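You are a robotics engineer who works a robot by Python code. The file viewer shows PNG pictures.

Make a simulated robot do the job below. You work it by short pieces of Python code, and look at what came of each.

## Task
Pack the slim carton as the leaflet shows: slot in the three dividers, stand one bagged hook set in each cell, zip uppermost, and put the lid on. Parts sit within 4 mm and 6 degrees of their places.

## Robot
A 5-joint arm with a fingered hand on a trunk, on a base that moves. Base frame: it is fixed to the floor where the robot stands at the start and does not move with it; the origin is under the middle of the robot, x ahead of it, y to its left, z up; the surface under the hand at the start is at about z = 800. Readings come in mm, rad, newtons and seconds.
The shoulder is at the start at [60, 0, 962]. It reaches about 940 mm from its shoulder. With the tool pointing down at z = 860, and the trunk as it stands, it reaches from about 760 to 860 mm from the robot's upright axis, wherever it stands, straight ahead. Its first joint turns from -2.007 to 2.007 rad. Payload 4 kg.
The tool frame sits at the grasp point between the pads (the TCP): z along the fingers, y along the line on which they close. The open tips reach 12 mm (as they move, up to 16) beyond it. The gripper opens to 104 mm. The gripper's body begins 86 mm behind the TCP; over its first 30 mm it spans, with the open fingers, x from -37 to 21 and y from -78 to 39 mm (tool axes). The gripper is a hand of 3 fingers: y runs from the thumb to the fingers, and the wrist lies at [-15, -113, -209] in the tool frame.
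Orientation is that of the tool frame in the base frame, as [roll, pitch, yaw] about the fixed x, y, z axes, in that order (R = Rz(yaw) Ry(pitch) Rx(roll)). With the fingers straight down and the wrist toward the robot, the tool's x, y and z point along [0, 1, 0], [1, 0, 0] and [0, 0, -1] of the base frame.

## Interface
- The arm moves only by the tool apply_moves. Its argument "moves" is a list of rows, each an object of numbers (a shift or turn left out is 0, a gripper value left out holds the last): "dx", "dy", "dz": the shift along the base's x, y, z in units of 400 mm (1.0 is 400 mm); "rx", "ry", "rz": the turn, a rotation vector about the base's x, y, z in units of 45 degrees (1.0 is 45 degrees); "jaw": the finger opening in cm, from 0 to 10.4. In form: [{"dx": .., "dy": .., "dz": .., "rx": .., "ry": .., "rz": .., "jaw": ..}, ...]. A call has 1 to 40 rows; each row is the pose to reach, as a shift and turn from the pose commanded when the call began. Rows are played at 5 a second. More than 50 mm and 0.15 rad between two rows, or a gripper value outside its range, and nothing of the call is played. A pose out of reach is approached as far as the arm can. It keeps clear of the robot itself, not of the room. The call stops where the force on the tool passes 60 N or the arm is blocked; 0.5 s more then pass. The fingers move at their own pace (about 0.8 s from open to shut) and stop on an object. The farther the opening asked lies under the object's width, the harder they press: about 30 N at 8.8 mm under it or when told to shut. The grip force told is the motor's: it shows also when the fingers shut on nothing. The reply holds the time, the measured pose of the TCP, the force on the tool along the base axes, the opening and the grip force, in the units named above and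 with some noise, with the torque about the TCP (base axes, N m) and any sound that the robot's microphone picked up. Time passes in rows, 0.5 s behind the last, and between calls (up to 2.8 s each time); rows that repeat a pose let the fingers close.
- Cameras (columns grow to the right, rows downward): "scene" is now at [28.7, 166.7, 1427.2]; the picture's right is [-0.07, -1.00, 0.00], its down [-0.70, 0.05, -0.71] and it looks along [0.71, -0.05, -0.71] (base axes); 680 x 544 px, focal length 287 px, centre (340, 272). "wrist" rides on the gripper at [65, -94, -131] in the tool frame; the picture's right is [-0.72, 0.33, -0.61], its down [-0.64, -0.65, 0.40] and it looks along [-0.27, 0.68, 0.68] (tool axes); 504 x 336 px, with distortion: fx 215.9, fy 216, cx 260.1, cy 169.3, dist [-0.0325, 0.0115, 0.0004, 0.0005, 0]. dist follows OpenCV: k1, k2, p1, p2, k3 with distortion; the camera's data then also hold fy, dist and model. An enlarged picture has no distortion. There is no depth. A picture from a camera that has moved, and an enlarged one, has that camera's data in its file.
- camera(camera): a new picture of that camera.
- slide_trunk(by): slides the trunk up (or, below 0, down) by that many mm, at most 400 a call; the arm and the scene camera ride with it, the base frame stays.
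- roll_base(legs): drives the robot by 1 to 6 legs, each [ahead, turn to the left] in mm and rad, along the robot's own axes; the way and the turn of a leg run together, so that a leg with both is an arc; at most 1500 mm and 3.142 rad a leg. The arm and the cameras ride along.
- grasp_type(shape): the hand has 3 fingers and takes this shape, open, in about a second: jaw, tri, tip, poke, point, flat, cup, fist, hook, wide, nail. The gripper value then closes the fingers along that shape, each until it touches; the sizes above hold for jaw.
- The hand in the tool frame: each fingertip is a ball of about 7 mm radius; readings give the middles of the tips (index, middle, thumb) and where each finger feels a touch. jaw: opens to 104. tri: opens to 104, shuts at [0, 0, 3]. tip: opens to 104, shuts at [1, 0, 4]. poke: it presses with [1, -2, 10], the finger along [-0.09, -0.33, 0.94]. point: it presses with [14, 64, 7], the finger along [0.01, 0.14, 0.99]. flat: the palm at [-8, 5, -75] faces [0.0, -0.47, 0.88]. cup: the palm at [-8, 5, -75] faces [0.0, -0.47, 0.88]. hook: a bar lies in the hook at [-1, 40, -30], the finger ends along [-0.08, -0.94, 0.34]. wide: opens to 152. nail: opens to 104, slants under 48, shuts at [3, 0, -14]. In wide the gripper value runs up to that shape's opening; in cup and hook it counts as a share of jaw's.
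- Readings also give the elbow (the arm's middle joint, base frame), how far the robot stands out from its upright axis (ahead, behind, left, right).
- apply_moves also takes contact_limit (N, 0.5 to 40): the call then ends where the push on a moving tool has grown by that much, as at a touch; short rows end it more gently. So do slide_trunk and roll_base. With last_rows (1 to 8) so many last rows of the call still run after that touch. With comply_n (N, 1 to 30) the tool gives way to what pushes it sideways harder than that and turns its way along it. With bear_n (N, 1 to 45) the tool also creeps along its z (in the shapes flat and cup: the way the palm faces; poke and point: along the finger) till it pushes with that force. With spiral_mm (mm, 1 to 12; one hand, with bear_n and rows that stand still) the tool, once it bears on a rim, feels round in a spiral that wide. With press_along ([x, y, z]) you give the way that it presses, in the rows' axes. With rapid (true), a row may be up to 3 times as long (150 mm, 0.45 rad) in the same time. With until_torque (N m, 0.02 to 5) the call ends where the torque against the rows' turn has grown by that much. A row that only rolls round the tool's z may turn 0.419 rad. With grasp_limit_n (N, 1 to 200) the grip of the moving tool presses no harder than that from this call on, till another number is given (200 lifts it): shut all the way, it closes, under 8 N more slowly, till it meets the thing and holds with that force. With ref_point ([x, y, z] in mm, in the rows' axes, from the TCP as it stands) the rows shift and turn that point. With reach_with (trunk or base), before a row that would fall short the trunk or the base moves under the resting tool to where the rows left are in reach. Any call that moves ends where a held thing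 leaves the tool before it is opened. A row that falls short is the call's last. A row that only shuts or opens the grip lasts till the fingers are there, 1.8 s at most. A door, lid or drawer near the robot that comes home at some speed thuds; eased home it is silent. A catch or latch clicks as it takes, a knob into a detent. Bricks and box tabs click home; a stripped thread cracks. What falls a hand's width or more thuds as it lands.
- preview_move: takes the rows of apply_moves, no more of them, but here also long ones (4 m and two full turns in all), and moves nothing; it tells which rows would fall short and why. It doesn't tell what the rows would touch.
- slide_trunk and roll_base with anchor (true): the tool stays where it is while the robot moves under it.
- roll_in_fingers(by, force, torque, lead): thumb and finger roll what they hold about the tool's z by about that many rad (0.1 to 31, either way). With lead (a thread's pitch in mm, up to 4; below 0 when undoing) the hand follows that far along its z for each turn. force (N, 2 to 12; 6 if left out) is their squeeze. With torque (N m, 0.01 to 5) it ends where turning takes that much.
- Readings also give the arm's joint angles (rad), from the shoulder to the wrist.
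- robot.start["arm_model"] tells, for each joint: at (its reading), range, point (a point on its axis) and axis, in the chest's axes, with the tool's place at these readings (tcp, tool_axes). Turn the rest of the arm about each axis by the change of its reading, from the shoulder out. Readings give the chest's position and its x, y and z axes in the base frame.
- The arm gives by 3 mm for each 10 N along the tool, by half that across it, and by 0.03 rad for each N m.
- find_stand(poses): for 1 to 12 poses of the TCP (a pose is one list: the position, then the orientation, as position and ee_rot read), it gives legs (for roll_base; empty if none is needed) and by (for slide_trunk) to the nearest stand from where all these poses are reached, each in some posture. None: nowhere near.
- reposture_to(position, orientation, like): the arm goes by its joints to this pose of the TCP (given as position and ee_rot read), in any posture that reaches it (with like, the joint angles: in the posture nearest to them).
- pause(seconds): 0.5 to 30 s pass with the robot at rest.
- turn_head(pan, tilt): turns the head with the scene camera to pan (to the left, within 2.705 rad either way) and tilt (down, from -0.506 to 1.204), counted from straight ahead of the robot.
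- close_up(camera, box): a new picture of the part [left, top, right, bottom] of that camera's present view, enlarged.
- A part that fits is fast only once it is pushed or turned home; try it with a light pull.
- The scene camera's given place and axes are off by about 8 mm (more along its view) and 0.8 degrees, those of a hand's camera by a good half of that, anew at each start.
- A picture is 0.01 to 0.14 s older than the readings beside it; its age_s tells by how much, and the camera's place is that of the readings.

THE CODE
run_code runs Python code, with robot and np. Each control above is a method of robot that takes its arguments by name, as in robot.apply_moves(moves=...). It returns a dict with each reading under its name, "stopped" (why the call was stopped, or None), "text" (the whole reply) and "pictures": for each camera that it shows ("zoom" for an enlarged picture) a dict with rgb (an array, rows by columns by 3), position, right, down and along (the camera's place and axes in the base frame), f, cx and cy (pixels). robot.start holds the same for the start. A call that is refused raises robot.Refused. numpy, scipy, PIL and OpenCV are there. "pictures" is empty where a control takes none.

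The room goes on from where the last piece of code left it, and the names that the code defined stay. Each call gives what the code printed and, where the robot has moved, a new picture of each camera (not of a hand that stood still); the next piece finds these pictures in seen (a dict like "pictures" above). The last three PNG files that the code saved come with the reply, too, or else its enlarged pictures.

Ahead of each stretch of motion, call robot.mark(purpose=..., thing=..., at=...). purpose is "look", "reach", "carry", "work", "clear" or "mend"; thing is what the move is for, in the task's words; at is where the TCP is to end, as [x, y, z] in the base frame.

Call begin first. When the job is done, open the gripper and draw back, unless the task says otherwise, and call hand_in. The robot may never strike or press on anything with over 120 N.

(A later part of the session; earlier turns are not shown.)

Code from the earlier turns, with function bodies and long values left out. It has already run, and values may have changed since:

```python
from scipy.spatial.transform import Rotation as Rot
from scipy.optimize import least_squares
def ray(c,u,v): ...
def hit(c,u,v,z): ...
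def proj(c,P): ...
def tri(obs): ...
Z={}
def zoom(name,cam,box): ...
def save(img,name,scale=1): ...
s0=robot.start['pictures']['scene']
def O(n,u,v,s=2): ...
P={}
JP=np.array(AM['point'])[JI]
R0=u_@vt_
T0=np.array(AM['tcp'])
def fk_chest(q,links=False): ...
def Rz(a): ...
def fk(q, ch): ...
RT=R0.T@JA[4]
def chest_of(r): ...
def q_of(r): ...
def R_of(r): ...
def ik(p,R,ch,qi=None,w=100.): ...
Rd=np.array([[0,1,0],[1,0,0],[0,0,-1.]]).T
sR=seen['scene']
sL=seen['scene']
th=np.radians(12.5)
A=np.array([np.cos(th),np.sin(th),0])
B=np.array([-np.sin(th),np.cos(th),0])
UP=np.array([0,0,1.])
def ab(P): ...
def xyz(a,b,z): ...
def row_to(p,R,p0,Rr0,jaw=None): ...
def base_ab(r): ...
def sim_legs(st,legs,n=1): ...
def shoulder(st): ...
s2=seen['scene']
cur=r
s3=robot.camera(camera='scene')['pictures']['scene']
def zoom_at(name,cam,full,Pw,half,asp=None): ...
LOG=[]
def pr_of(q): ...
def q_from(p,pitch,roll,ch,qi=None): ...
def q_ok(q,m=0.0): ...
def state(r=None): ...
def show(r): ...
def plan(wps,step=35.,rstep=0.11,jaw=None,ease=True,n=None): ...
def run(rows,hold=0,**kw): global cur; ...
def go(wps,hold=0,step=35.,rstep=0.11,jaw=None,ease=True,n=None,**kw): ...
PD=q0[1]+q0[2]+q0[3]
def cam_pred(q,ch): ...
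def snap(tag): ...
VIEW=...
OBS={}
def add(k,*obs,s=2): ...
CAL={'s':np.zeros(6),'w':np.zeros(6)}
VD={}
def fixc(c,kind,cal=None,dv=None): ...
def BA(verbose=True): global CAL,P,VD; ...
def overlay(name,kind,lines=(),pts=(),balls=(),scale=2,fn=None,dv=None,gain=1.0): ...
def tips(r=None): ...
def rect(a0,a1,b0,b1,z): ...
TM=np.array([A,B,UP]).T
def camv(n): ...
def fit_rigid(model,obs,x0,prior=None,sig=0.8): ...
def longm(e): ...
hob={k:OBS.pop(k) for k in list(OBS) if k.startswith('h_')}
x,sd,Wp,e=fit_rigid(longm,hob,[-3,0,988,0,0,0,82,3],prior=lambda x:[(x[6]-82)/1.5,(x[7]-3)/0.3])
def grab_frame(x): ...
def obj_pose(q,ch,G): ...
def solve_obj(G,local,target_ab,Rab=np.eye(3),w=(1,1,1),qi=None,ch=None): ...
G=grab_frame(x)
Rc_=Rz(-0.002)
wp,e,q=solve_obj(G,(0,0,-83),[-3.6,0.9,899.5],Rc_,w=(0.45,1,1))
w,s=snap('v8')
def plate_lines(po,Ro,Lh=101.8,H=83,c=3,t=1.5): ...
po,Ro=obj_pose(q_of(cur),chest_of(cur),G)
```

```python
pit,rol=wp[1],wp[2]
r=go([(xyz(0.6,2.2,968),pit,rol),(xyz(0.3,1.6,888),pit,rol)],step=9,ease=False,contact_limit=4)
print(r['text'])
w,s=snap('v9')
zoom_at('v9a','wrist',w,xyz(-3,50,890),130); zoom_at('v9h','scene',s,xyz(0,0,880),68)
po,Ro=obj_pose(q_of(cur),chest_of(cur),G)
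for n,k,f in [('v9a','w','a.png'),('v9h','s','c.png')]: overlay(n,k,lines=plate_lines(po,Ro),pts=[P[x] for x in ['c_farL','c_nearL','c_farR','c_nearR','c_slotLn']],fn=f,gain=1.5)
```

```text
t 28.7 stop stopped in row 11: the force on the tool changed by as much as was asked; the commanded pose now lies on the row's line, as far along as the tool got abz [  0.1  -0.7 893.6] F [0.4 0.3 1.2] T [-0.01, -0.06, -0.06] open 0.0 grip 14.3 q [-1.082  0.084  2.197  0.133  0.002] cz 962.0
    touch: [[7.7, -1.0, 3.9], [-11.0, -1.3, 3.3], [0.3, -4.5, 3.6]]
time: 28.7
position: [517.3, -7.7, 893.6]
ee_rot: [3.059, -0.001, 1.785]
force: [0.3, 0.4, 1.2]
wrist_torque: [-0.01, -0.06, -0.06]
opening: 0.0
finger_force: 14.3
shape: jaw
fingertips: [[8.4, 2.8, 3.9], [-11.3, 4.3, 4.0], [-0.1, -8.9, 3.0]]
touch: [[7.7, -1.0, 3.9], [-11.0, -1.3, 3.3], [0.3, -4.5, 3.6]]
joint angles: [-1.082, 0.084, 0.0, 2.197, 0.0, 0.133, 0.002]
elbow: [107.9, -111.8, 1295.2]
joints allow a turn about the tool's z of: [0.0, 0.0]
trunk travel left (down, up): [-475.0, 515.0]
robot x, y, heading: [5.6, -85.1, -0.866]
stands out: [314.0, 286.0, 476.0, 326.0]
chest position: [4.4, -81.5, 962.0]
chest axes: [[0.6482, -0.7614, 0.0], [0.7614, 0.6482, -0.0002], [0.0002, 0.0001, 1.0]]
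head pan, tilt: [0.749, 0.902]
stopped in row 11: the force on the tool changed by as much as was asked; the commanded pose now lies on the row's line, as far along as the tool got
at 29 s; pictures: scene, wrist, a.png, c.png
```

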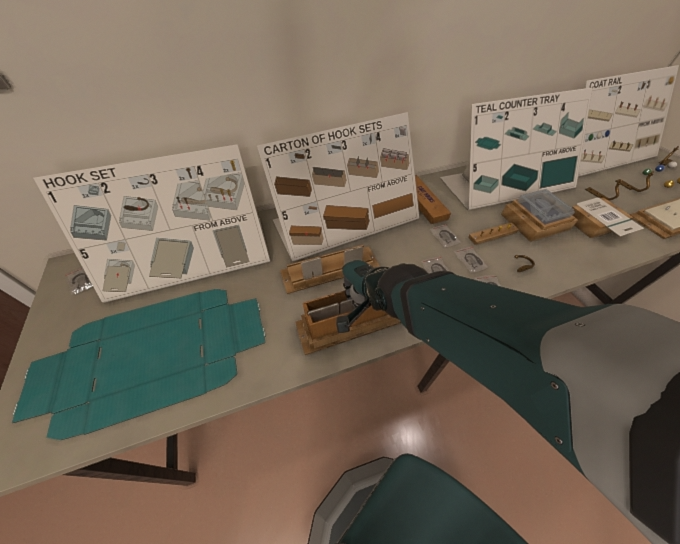

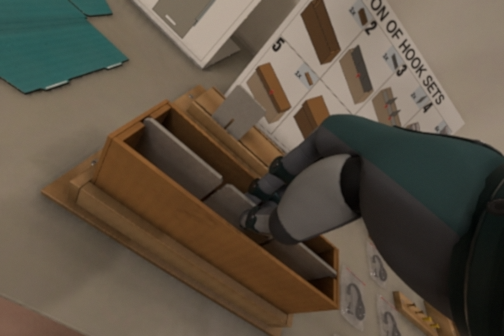

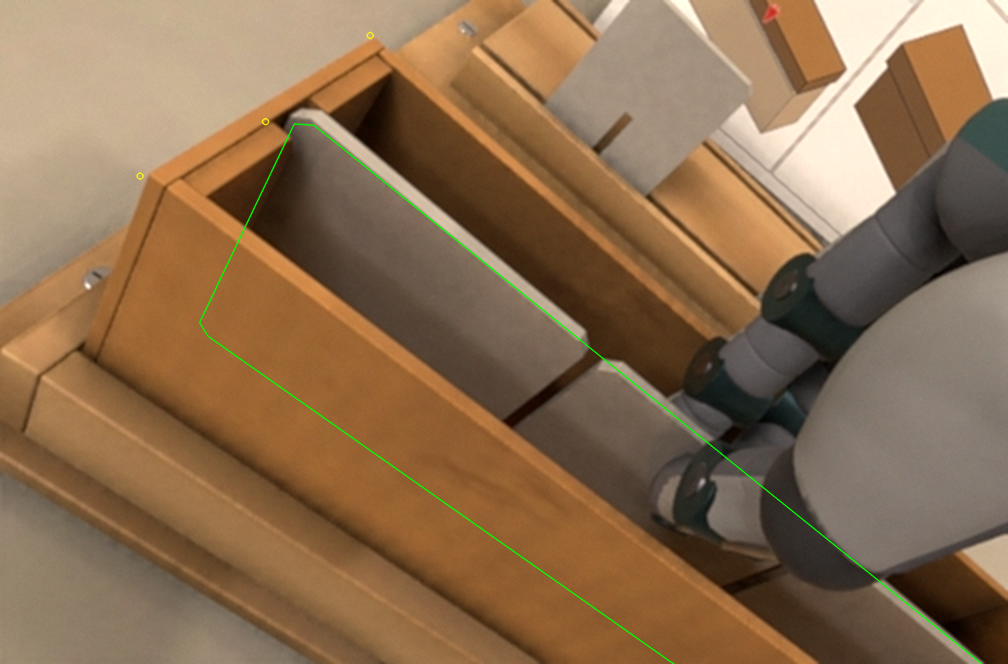

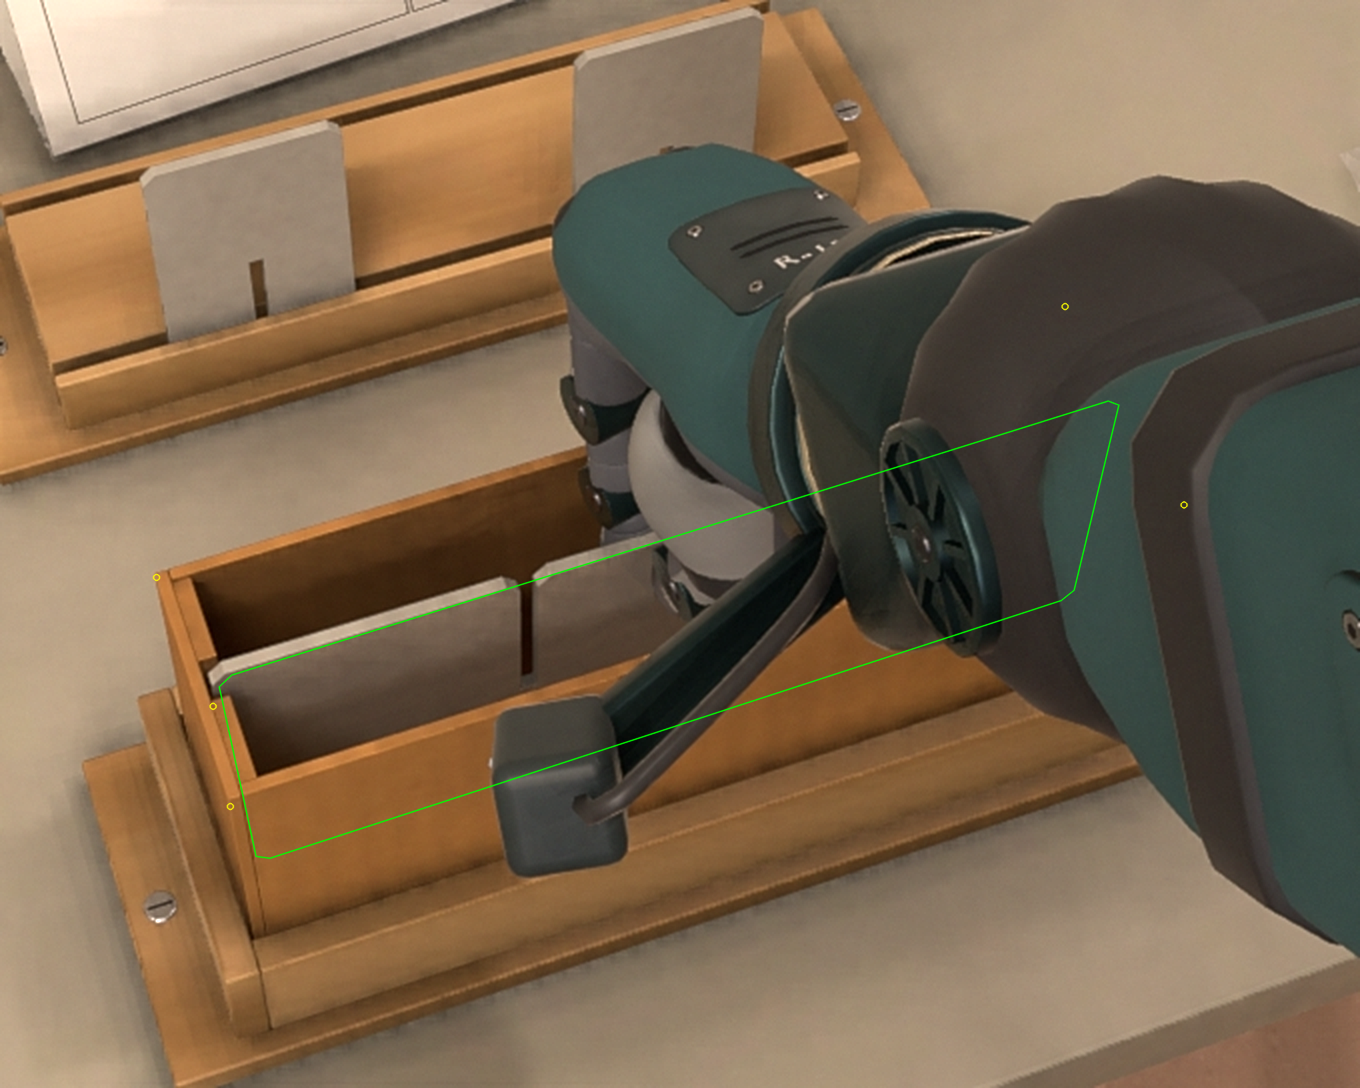

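```python
robot.mark(purpose='work',thing='long divider',at=list(xyz(0,0,888)))
p=ab(state()[2]); print(p)
r=go([(xyz(p[0],p[1]+0.5,886),pit,rol)],n=5,ease=False,contact_limit=9)
print(r['text'])
w,s=snap('v10')
zoom_at('v10a','wrist',w,xyz(-3,90,890),50); zoom_at('v10b','wrist',w,xyz(-3,-90,890),42); zoom_at('v10h','scene',s,xyz(0,70,880),40)
for n,k,f in [('v10a','w','a.png'),('v10b','w','b.png'),('v10h','s','c.png')]: overlay(n,k,fn=f,gain=1.5)
```

```text
[  0.655  -0.46  895.06 ]
t 30.2 stop stopped in row 5: the force on the tool changed by as much as was asked; the commanded pose now lies on the row's line, as far along as the tool got abz [  0.5   0.1 893.3] F [ 0.4 -0.1  1.7] T [0.01, -0.1, -0.03] open 0.0 grip 14.5 q [-1.084  0.087  2.199  0.126  0.005] cz 961.9
    touch: [[2.8, -0.7, 3.4], [-11.2, -1.3, 4.4], [-1.0, -3.9, 3.1]]
time: 30.2
position: [517.5, -6.8, 893.3]
ee_rot: [3.057, -0.003, 1.784]
force: [0.4, 0.0, 1.7]
wrist_torque: [0.01, -0.1, -0.03]
opening: 0.0
finger_force: 14.5
shape: jaw
fingertips: [[2.5, 3.7, 3.5], [-11.3, 4.3, 4.0], [-0.8, -9.4, 3.0]]
touch: [[2.8, -0.7, 3.4], [-11.2, -1.3, 4.4], [-1.0, -3.9, 3.1]]
joint angles: [-1.084, 0.087, 0.0, 2.199, 0.0, 0.126, 0.005]
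elbow: [108.7, -114.0, 1295.3]
joints allow a turn about the tool's z of: [0.0, 0.0]
trunk travel left (down, up): [-475.0, 515.0]
robot x, y, heading: [5.6, -85.1, -0.866]
stands out: [315.0, 286.0, 477.0, 326.0]
chest position: [4.4, -81.6, 961.9]
chest axes: [[0.6483, -0.7614, -0.0001], [0.7614, 0.6483, -0.0001], [0.0001, 0.0, 1.0]]
head pan, tilt: [0.749, 0.902]
stopped in row 5: the force on the tool changed by as much as was asked; the commanded pose now lies on the row's line, as far along as the tool got
at 30 s; pictures: scene, wrist, a.png, b.png, c.png
```

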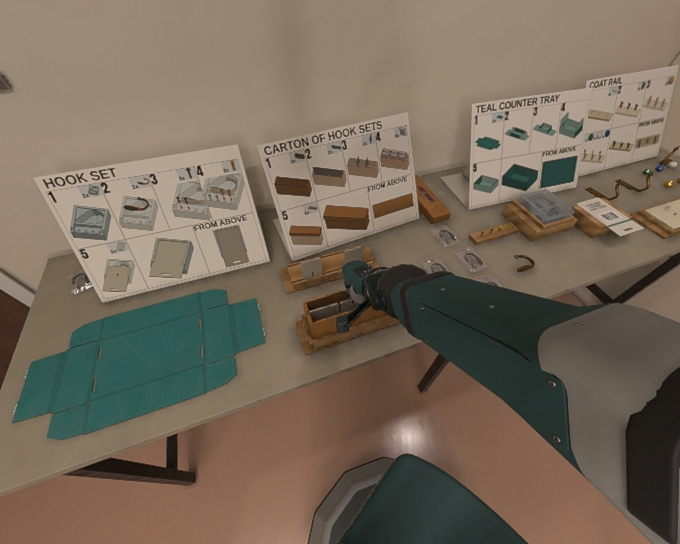

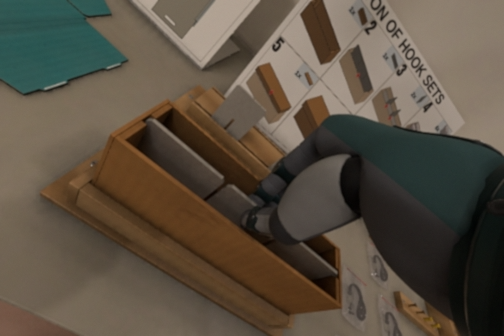

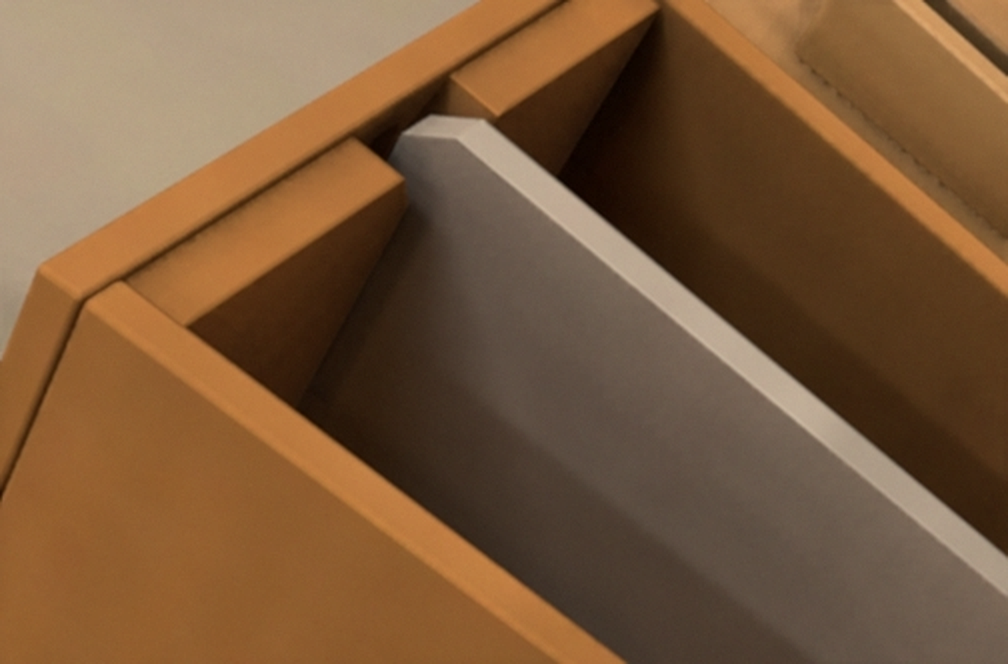

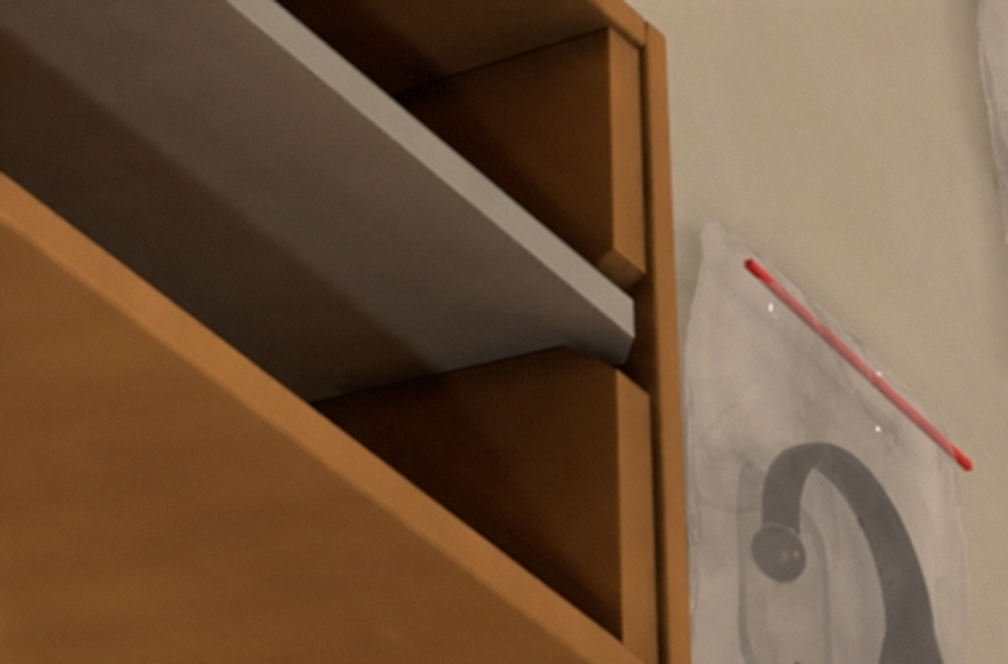

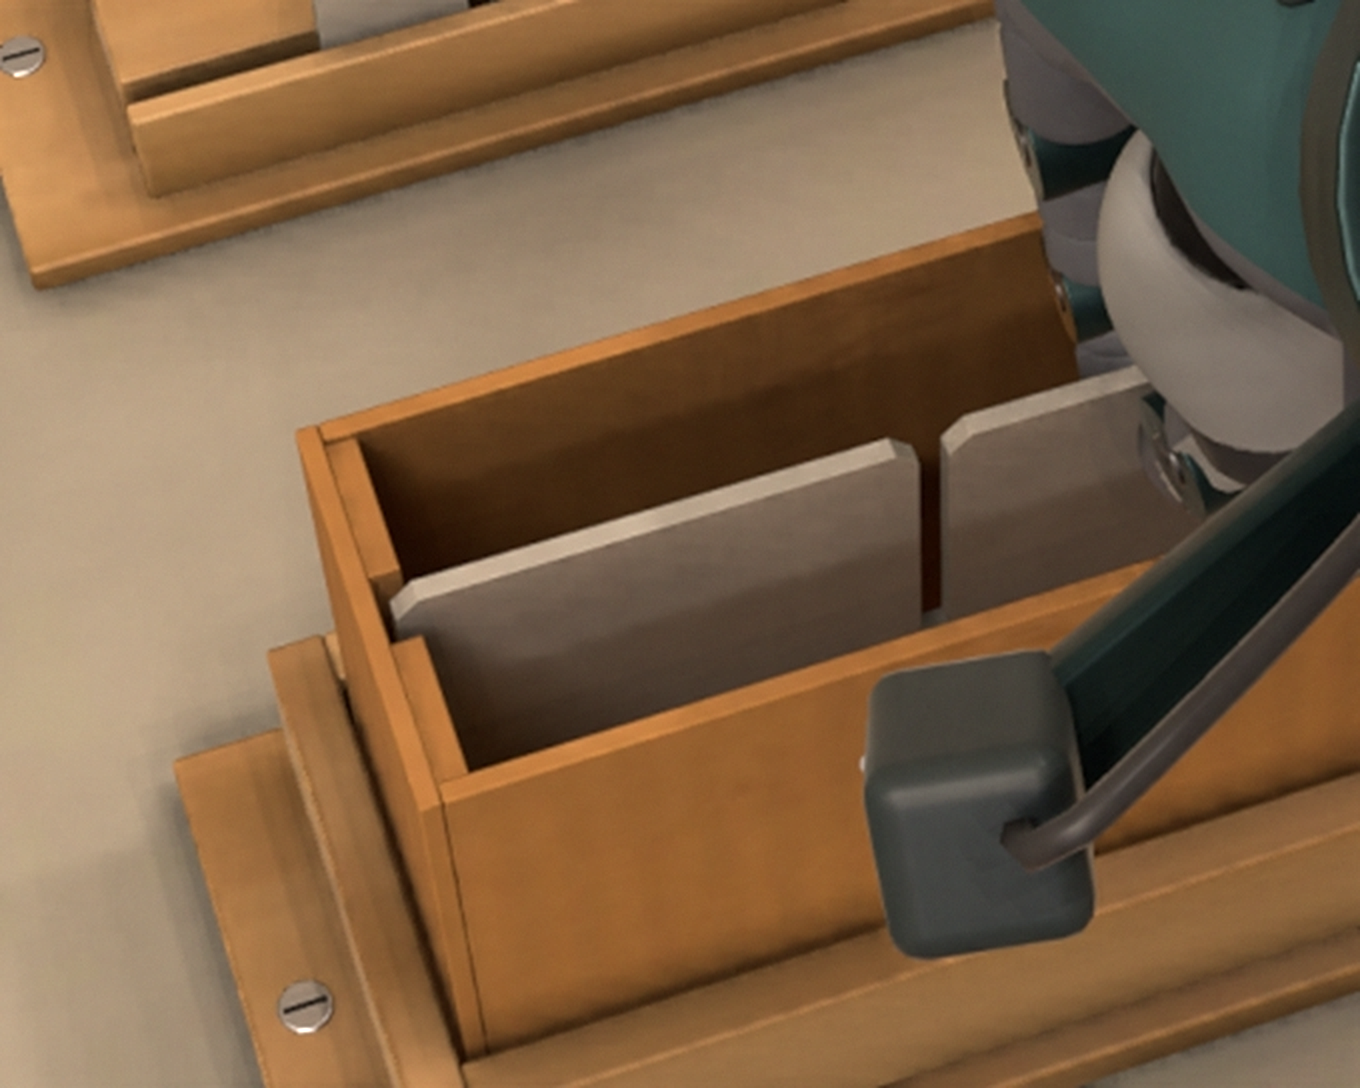

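```python
def hitp(n,u,v,axis,val,s=2):
    o,d=ray(camv(n),u/s,v/s); o2=ab(o); d2=TM.T@d; return o2+d2*(val-o2[axis])/d2[axis]
VIEW.update({'v10a':'10w','v10b':'10w','v10h':'10s','v8a':'8w','v8b':'8w'})
print('floor',hitp('s3c',1040,440,0,21.6),hitp('s3c',1040,440,1,-97.7),hitp('v7b',352,322,0,21.6),hitp('v7b',352,322,1,-97.7),hitp('w_cartonL',597,190,0,21.9),hitp('v8b',86,197,0,21.6))
def T2(*obs,s=2):
    p,e=tri([(camv(n),u/s,v/s) for n,u,v in obs]); return ab(p).round(1),np.round(e,1)
print(T2(('v10a',456,137),('v10h',416,594)),T2(('v10a',38,271),('v10h',422,812)),T2(('v10a',404,179),('v10h',423,638)),T2(('v10a',499,118),('v10h',399,570)))
print(hitp('v10b',634,334,0,-4.7),hitp('v10b',617,368,2,897),hitp('v10b',612,249,2,897))
```

```text
floor [ 21.6   -98.626 810.61 ] [ 20.321 -97.7   812.953] [ 21.6   -98.082 811.077] [ 21.314 -97.7   811.796] [ 21.9    98.716 811.492] [ 21.6   -97.577 812.942]
(array([ -1.6,  98.9, 899. ]), array([0.5, 0.5])) (array([-29.7, 106. , 898.9]), array([0.2, 0.2])) (array([ -6.1,  99.3, 897.1]), array([0.1, 0.1])) (array([  4.7,  99.4, 895.9]), array([0.1, 0.1]))
[ -4.7   -98.496 899.069] [ -6.692 -99.224 897.   ] [  2.634 -98.483 897.   ]
at 30 s; pictures: none, as the robot has not moved
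```

```python
robot.mark(purpose='clear',thing='long divider',at=list(xyz(0,0,925)))
p=ab(state()[2])
r=go([(xyz(p[0]-1,p[1],p[2]+1.5),pit,rol,0.9)],n=1,hold=2)
r=go([(xyz(p[0]-2,p[1],925),pit+0.04,rol,1.2)],n=3)
w,s=snap('v11'); VIEW.update({'v11a':'11w','v11b':'11w','v11h':'11s'})
zoom_at('v11a','wrist',w,xyz(-3,90,890),50); zoom_at('v11b','wrist',w,xyz(-3,-90,890),42); zoom_at('v11h','scene',s,xyz(0,70,880),40)
for n,k,f in [('v11a','w','a.png'),('v11b','w','b.png'),('v11h','s','c.png')]: overlay(n,k,fn=f,gain=1.5)
```

```text
t 31.3 stop None abz [ -1.1   0.3 894. ] F [-1.4 -0.4  1.5] T [0.02, -0.05, -0.03] open 7.2 grip 0.1 q [-1.084  0.082  2.199  0.138  0.009] cz 962.0
    mean force: [-0.52, -0.24, 0.92]
    touch: [-, [-12.1, 27.5, 0.3], [-0.2, -22.3, -5.8]]
t 33.1 stop None abz [  0.9   3.2 924.7] F [ 0.9 -0.4  0.2] T [-0.01, 0.02, 0.0] open 13.9 grip 0.0 q [-1.089  0.049  2.124  0.279  0.016] cz 962.0
at 33 s; pictures: scene, wrist, a.png, b.png, c.png
```

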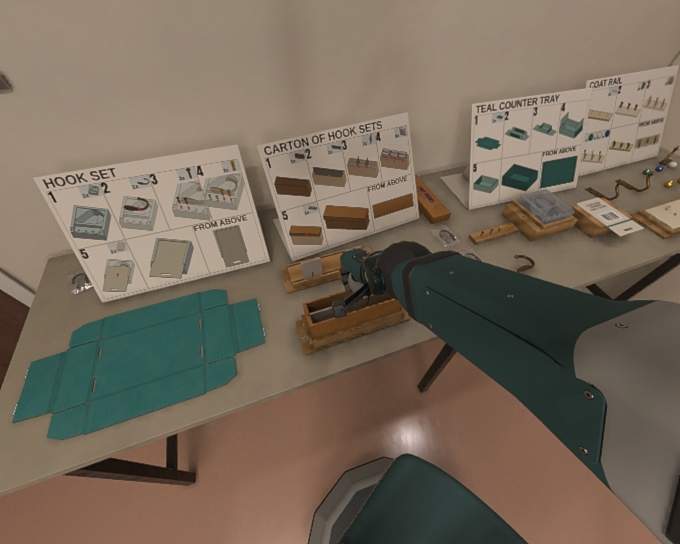

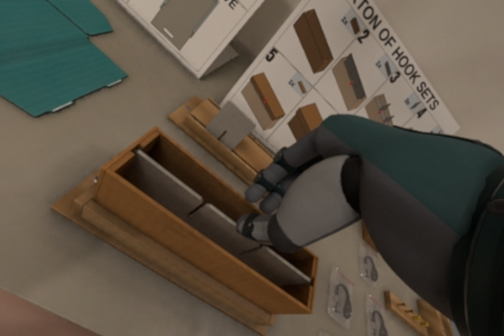

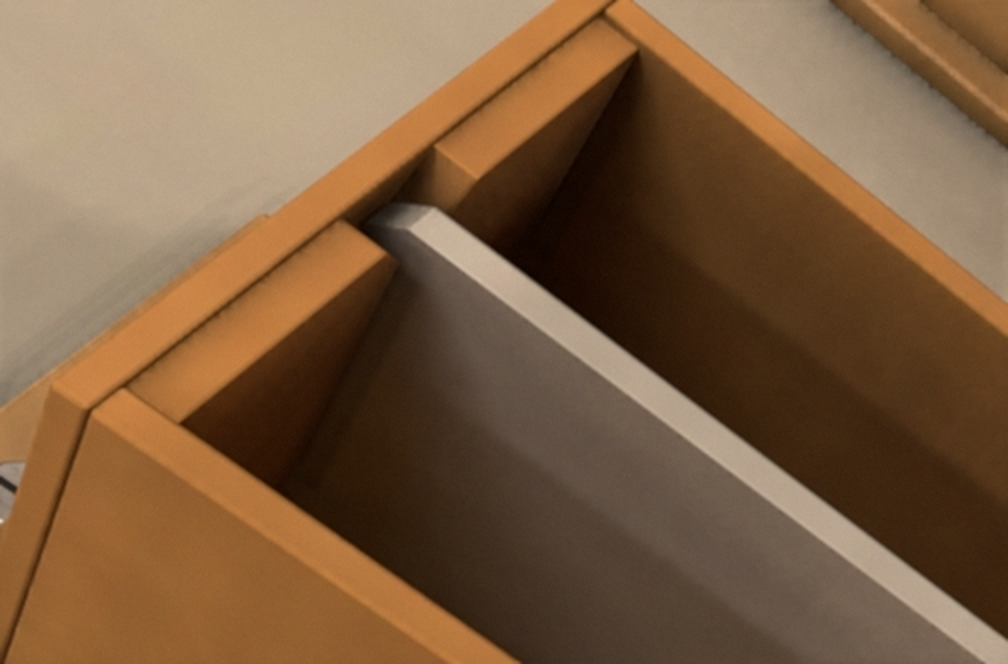

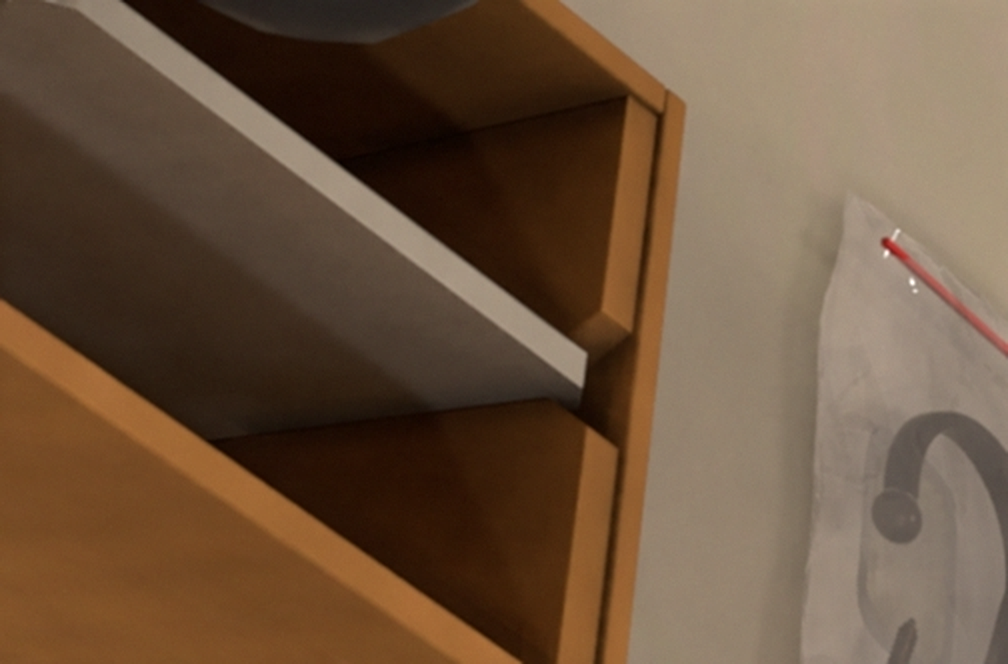

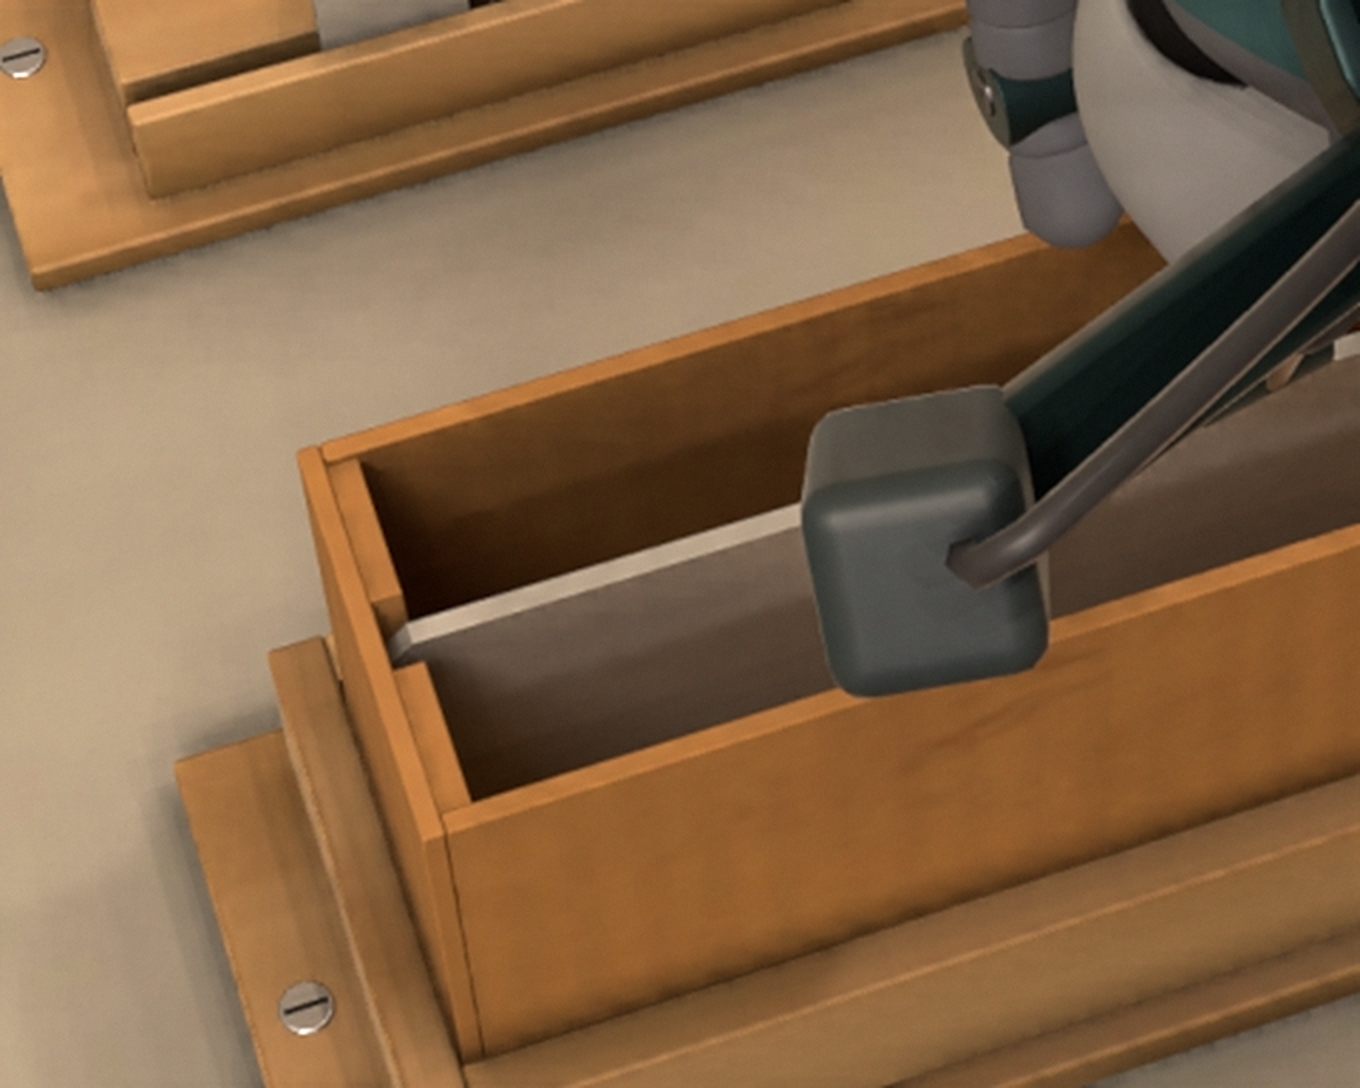

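```python
print(T2(('v11a',409,227),('v11h',413,640)),T2(('v11a',50,382),('v11h',425,841)), hitp('v11b',585,388,0,-5))
s0c,s2c,s3c_=fixc(s0,'s'),fixc(s2,'s'),fixc(s3,'s')
print('mid leg',ab(hit(s0c,443,402,0)),ab(hit(s3c_,423,390,0)),ab(hit(s2c,301,407,0)))
print('left leg',ab(hit(s0c,217,480,0)),ab(hit(s3c_,190,484,0)),ab(hit(fixc(sL,'s'),461,433,0)))
print('edge',[ab(hit(s3c_,*uv,802.5)).round() for uv in [(0,491),(300,378),(679,243)]],ab(hit(s0c,66,431,802.5)),ab(hit(s0c,127,248,802.5)))
ch=state()[0]
def torob(Pw): return Rz(-ch[3])@(Pw-np.r_[ch[:2],0])
for zz in [200,250,300,350]:
    print(zz,[torob(hit(s2c,*uv,zz)).round() for uv in [(302,483),(340,455),(400,440),(440,437),(301,540)]], torob(hit(s3c_,405,455,zz)).round(),torob(hit(s3c_,525,543,zz)).round())
print(tri([(s2c,302,486),(s3c_,402,456)]))
zoom('base','scene',[280,420,500,544])
```

```text
(array([ -3. , 100.2, 890.7]), array([0.8, 0.8])) (array([-31.8, 106.3, 895.1]), array([0.8, 0.8])) [  -5.    -103.428  891.137]
mid leg [ -56.516 -354.093    0.   ] [ -55.485 -359.234    0.   ] [ -45.11  -345.703    0.   ]
left leg [-58.362 688.84    0.   ] [-58.888 689.374  -0.   ] [-41.729 674.722   0.   ]
edge [array([-101.,  680.,  802.]), array([-90., 153., 802.]), array([ -87., -983.,  802.])] [-96.551 737.596 802.5  ] [490.96  740.631 802.5  ]
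200 [array([234., 250., 200.]), array([288., 104., 200.]), array([ 289., -128.,  200.]), array([ 266., -280.,  200.]), array([ 90., 270., 200.])] [253. 150. 200.] [ 310. -253.  200.]
250 [array([226., 246., 250.]), array([278., 106., 250.]), array([ 278., -116.,  250.]), array([ 257., -262.,  250.]), array([ 88., 265., 250.])] [243. 153. 250.] [ 298. -233.  250.]
300 [array([218., 242., 300.]), array([267., 108., 300.]), array([ 268., -105.,  300.]), array([ 248., -244.,  300.]), array([ 86., 260., 300.])] [233. 156. 300.] [ 285. -213.  300.]
350 [array([209., 238., 350.]), array([257., 110., 350.]), array([257., -94., 350.]), array([ 238., -227.,  350.]), array([ 84., 255., 350.])] [223. 160. 350.] [ 273. -193.  350.]
(array([234.678, -47.735, 837.406]), [3.021209252082671, 3.0212092520827496])
at 33 s; pictures: 136_zoom.png
```

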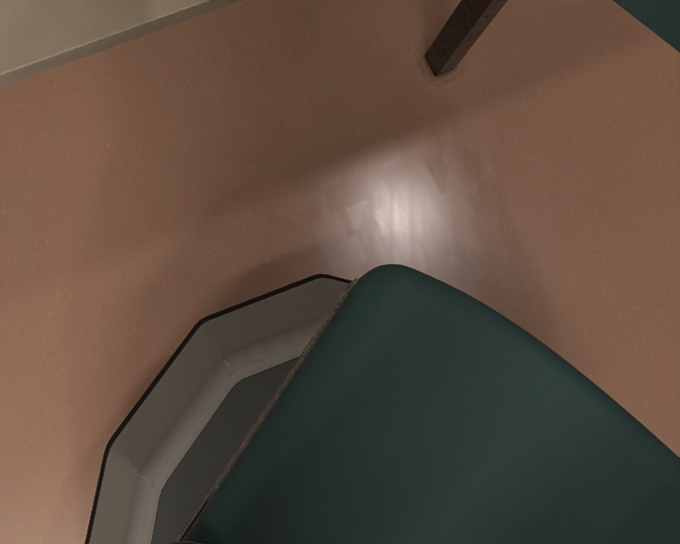

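```python
def torob_c(c,chh):
    o=dict(c); H=Rz(-chh[3]); o['position']=H@(c['position']-np.r_[chh[:2],0])
    for k in ['right','down','along']: o[k]=H@c[k]
    return o
ch0=chest_of(robot.start)
r0=torob_c(s0c,ch0); r2=torob_c(s2c,ch); r3=torob_c(s3c_,ch); rR=torob_c(fixc(sR,'s'),ch0); rL=torob_c(fixc(sL,'s'),ch0)
print(r0['position'],r2['position'],r3['position'],rR['position'])
print(tri([(r0,315,495),(r2,302,487),(r3,402,457)]))
for zz in [650,700,750,800,850]:
    print(zz,'s3',[hit(r3,*uv,zz).round()[:2] for uv in [(340,543),(397,459),(408,455),(470,488),(525,543)]],'sR',[hit(rR,*uv,zz).round()[:2] for uv in [(213,543),(255,440),(343,392),(380,404)]])
for zz in [100,150,200,250]:
    print(zz,[np.linalg.norm(hit(r3,*uv,zz)[:2]).round() for uv in [(315,511),(345,472),(384,457)]],[np.linalg.norm(hit(rL,*uv,zz)[:2]).round() for uv in [(303,510),(347,497),(392,515)]])
for zz in [1150,1200,1250,1300]: print(zz,[hit(rR,*uv,zz).round()[:2] for uv in [(430,295),(530,322),(543,543),(380,543)]])
```

```text
[  40.783  162.361 1422.046] [  35.938  149.395 1420.586] [  10.055  233.076 1410.502] [ -27.113   81.669 1415.486]
(array([117.983, 197.532, 857.393]), [2.3924891748115367, 4.201045687316278, 2.5049962331015356])
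650 s3 [array([-42., 191.]), array([144., 189.]), array([167., 176.]), array([206.,  46.]), array([199., -72.])] sR [array([198., 196.]), array([217.,  15.]), array([  62., -161.]), array([ -36., -166.])]
700 s3 [array([-39., 194.]), array([136., 192.]), array([157., 179.]), array([193.,  58.]), array([186., -52.])] sR [array([183., 189.]), array([201.,  19.]), array([  56., -145.]), array([ -35., -150.])]
750 s3 [array([-35., 197.]), array([127., 195.]), array([147., 183.]), array([180.,  70.]), array([174., -32.])] sR [array([169., 181.]), array([185.,  24.]), array([  50., -129.]), array([ -35., -134.])]
800 s3 [array([-32., 199.]), array([118., 198.]), array([136., 187.]), array([167.,  83.]), array([161., -12.])] sR [array([154., 174.]), array([169.,  28.]), array([  44., -113.]), array([ -34., -118.])]
850 s3 [array([-28., 202.]), array([109., 201.]), array([126., 191.]), array([154.,  95.]), array([149.,   8.])] sR [array([139., 166.]), array([153.,  32.]), array([ 39., -98.]), array([ -34., -102.])]
100 [np.float64(292.0), np.float64(288.0), np.float64(291.0)] [np.float64(284.0), np.float64(286.0), np.float64(294.0)]
150 [np.float64(289.0), np.float64(286.0), np.float64(287.0)] [np.float64(283.0), np.float64(286.0), np.float64(291.0)]
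200 [np.float64(286.0), np.float64(284.0), np.float64(282.0)] [np.float64(281.0), np.float64(285.0), np.float64(288.0)]
250 [np.float64(284.0), np.float64(281.0), np.float64(278.0)] [np.float64(280.0), np.float64(285.0), np.float64(286.0)]
1150 [array([ -52., -139.]), array([-157., -141.]), array([-156.,   42.]), array([-54.,  81.])]
1200 [array([-47., -98.]), array([-132.,  -99.]), array([-132.,   50.]), array([-49.,  81.])]
1250 [array([-43., -56.]), array([-108.,  -57.]), array([-108.,   57.]), array([-44.,  81.])]
1300 [array([-38., -14.]), array([-84., -15.]), array([-83.,  65.]), array([-39.,  82.])]
at 33 s; pictures: none, as the robot has not moved
```

```python
print('plate normal in tool',G[1][:,0],'top centre in tool',G[0])
NE=np.array([0,0.997,0.075]); NE/=np.linalg.norm(NE)
WT=R0.T@(JP[3]-T0)   # wrist pitch point in tool frame
def R_pinch(n_ab,phi,ne=NE):
    """tool rotation with pinch line ne along n (table frame), leaning by phi about it (phi>0: fingers point toward up x n)"""
    n=TM@np.array(n_ab,float); n/=np.linalg.norm(n); side=np.cross(UP,n); side/=np.linalg.norm(side); dn=np.cross(side,n); dn*=np.sign(-dn[2])
    z=np.cos(phi)*dn+np.sin(phi)*side; x=np.cross(n,z)
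    zt=np.cross([1,0,0],ne); Mt=np.array([[1,0,0],ne,zt]).T
    return np.array([x,n,z]).T@Mt.T
def arm_line(p,R):
    W=ab(p+R@WT); r=TM.T@R@RT; return W,np.arctan2(r[1],r[0]),r
def shoulder_for(p,R,a_sh):
    W,az,r=arm_line(p,R); return np.array([a_sh,W[1]+(a_sh-W[0])*np.tan(az)])
def ch_from(st,z=962.): 
    p=xyz(st[0],st[1],z); return np.r_[p,st[2]+th]
def pinch_q(p,n_ab,ch,phi0,ne=NE,qi=None):
    n=TM@np.array(n_ab,float); n/=np.linalg.norm(n)
    if qi is None: qi=ik(p,R_pinch(n_ab,phi0,ne),ch,qi=q_seed(p,R_pinch(n_ab,phi0,ne),ch))[0]
    s=least_squares(lambda q: np.r_[fk(q,ch)[0]-p,200*(fk(q,ch)[1]@ne-n)],qi,method='lm'); return s.x,np.linalg.norm(s.fun)
def q_seed(p,R,ch):
    W=Rz(-ch[3])@(p+R@WT-ch[:3]); q1=-np.arctan2(W[1],W[0]-60); Rl=Rz(q1)@Rz(-ch[3])@R; r=Rl@RT
    pitch=np.arctan2(r[0],r[2])%(2*np.pi)
    Rref=Rot.from_rotvec([0,pitch-PD,0]).as_matrix()@Rd; roll=Rot.from_matrix(Rref.T@Rl).as_rotvec()@RT
    return np.array([q1,0.4,1.8,pitch-2.2,roll])
for phi in [-35,-40,-43,-46]:
    Rp=R_pinch([1,0,0],np.radians(phi)); pp=xyz(139,55.5,881)
    Rq=Rz(np.pi/2)@Rp; pq=xyz(-3.6,34.3,915)
    sh=shoulder_for(pq,Rq,-375)
    st2=(sh[0]-60*np.cos(-0.7),sh[1]-60*np.sin(-0.7),-0.7)
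    q,e=pinch_q(xyz(139,-54.2,881),[1,0,0],ch_from(st2),0.7); R2=fk(q,ch_from(st2))[1]
    print(phi,np.degrees(arm_line(pp,Rp)[1]).round(1),shoulder_for(pp,Rp,-410),'place',sh,'second phi',np.degrees(np.arcsin((R2[:,2]@B))).round(1),q,round(e,2),'place2',shoulder_for(xyz(-3.6,-32.5,915),Rz(-np.pi/2)@R2,-410))
```

```text
plate normal in tool [-0.004  0.997  0.081] top centre in tool [-0.29  -3.25  -5.535]
-35 -33.1 [-410.     432.143] place [-375.    -506.669] second phi 43.6 [-1.367  0.545  1.788 -0.189  0.967] 0.0 place2 [-410.     423.089]
-40 -36.2 [-410.     479.888] place [-375.    -442.276] second phi 35.9 [-1.29   0.45   1.882 -0.109  0.834] 0.0 place2 [-410.     508.963]
-43 -37.8 [-410.     507.006] place [-375.    -411.504] second phi 32.6 [-1.251  0.409  1.922 -0.075  0.771] 0.0 place2 [-410.     561.537]
-46 -39.3 [-410.     532.887] place [-375.    -385.251] second phi 29.8 [-1.216  0.377  1.952 -0.049  0.716] 0.0 place2 [-410.     614.549]
at 33 s; pictures: none, as the robot has not moved
```

```python
def legs_to(sh_t,h_t,pattern,st=None):
    """pattern 'as': arc then straight; 'sa': straight then arc; 'asa': arc, straight, arc (arc lengths fixed)"""
    st=base_ab(cur) if st is None else st
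    dh=h_t-st[2]
    if pattern=='as': mk=lambda x:[[x[0],dh],[x[1],0.]]
    elif pattern=='sa': mk=lambda x:[[x[0],0.],[x[1],dh]]
    else:
        l1,l2=pattern; mk=lambda x:[[l1,x[0]],[x[1],0.],[l2,dh-x[0]]]
    s=least_squares(lambda x: shoulder(sim_legs(st,mk(x))[-1])-sh_t,[0.,100.]); L=[[float(a),float(b)] for a,b in mk(s.x)]
    return L,sim_legs(st,L)
def drive(legs):
    global cur
    legs=[l for l in legs if abs(l[0])>0.5 or abs(l[1])>0.002]
    r=robot.roll_base(legs=legs); cur=r; LOG.append(r); b=base_ab(r); print('base',np.round(b[:2],1),np.degrees(b[2]).round(1),'shoulder',shoulder(b).round(1)); show(r); return r
Rp=R_pinch([1,0,0],np.radians(-38)); pp=xyz(139,55.5,881); sh=shoulder_for(pp,Rp,-410); print(sh)
for h in [-100,-103,-106]:
    L,S=legs_to(sh,np.radians(h),'as'); print(h,np.round(L,2),np.round(S,2))
L,S=legs_to(sh,np.radians(-104),'as'); chp=ch_from(S[-1]); qg,e=pinch_q(pp,[1,0,0],chp,np.radians(-38)); print(qg,e)
qpre,_=q_from(xyz(60,125,965),*pr_of(qg),chp); print(qpre)
ppre=fk(qpre,state()[0])[0]; print(ab(ppre))
```

```text
[-410.     461.158]
-100 [[  98.5    -0.66]
 [-586.5     0.  ]] [[-501.43  -57.35   -1.75]
 [-399.58  520.25   -1.75]]
-103 [[  25.14   -0.71]
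 [-519.14    0.  ]] [[-513.28   13.79   -1.8 ]
 [-396.5   519.62   -1.8 ]]
-106 [[ -39.02   -0.77]
 [-460.62    0.  ]] [[-520.42   76.06   -1.85]
 [-393.46  518.83   -1.85]]
[-1.204  0.546  1.674 -0.016 -0.869] 2.061469167575741e-13
[-1.224  0.155  1.984  0.065 -0.869]
[ 85.922  48.892 965.   ]
at 33 s; pictures: none, as the robot has not moved
```

```python
robot.mark(purpose='reach',thing='short divider',at=list(pp))
r=go([(xyz(25,12,950),2.38,-0.25,2.0),(ppre,*pr_of(qg),2.6)],step=35,rstep=0.12)
L,S=legs_to(sh,np.radians(-104),'as'); r=drive(L)
w,s=snap('v12'); VIEW.update({'v12a':'12w','v12h':'12s','v12c':'12s'})
zoom_at('v12a','wrist',w,xyz(140,30,850),100); zoom_at('v12h','scene',s,xyz(160,0,840),45); zoom_at('v12c','scene',s,xyz(0,0,860),50)
for n,k,f in [('v12a','w','a.png'),('v12h','s','b.png'),('v12c','s','c.png')]: overlay(n,k,pts=[P[x] for x in P if x[0] in 'crSsb'],fn=f,gain=1.5)
```

```text
t 35.6 stop None abz [ 84.8  47.5 963.9] F [-0.4  0.4  0. ] T [-0.01, -0.01, -0.02] open 26.8 grip 0.0 q [-1.222  0.154  1.99   0.063 -0.869] cz 962.0
base [-400.5  513. ] -103.5 shoulder [-414.5  454.7]
t 40.6 stop None abz [ 58.2 123.2 965.3] F [-0.1  0.1 -0.2] T [-0.02, -0.04, 0.02] open 26.8 grip 0.1 q [-1.222  0.154  1.988  0.065 -0.867] cz 962.7
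at 41 s; pictures: scene, wrist, a.png, b.png, c.png
```

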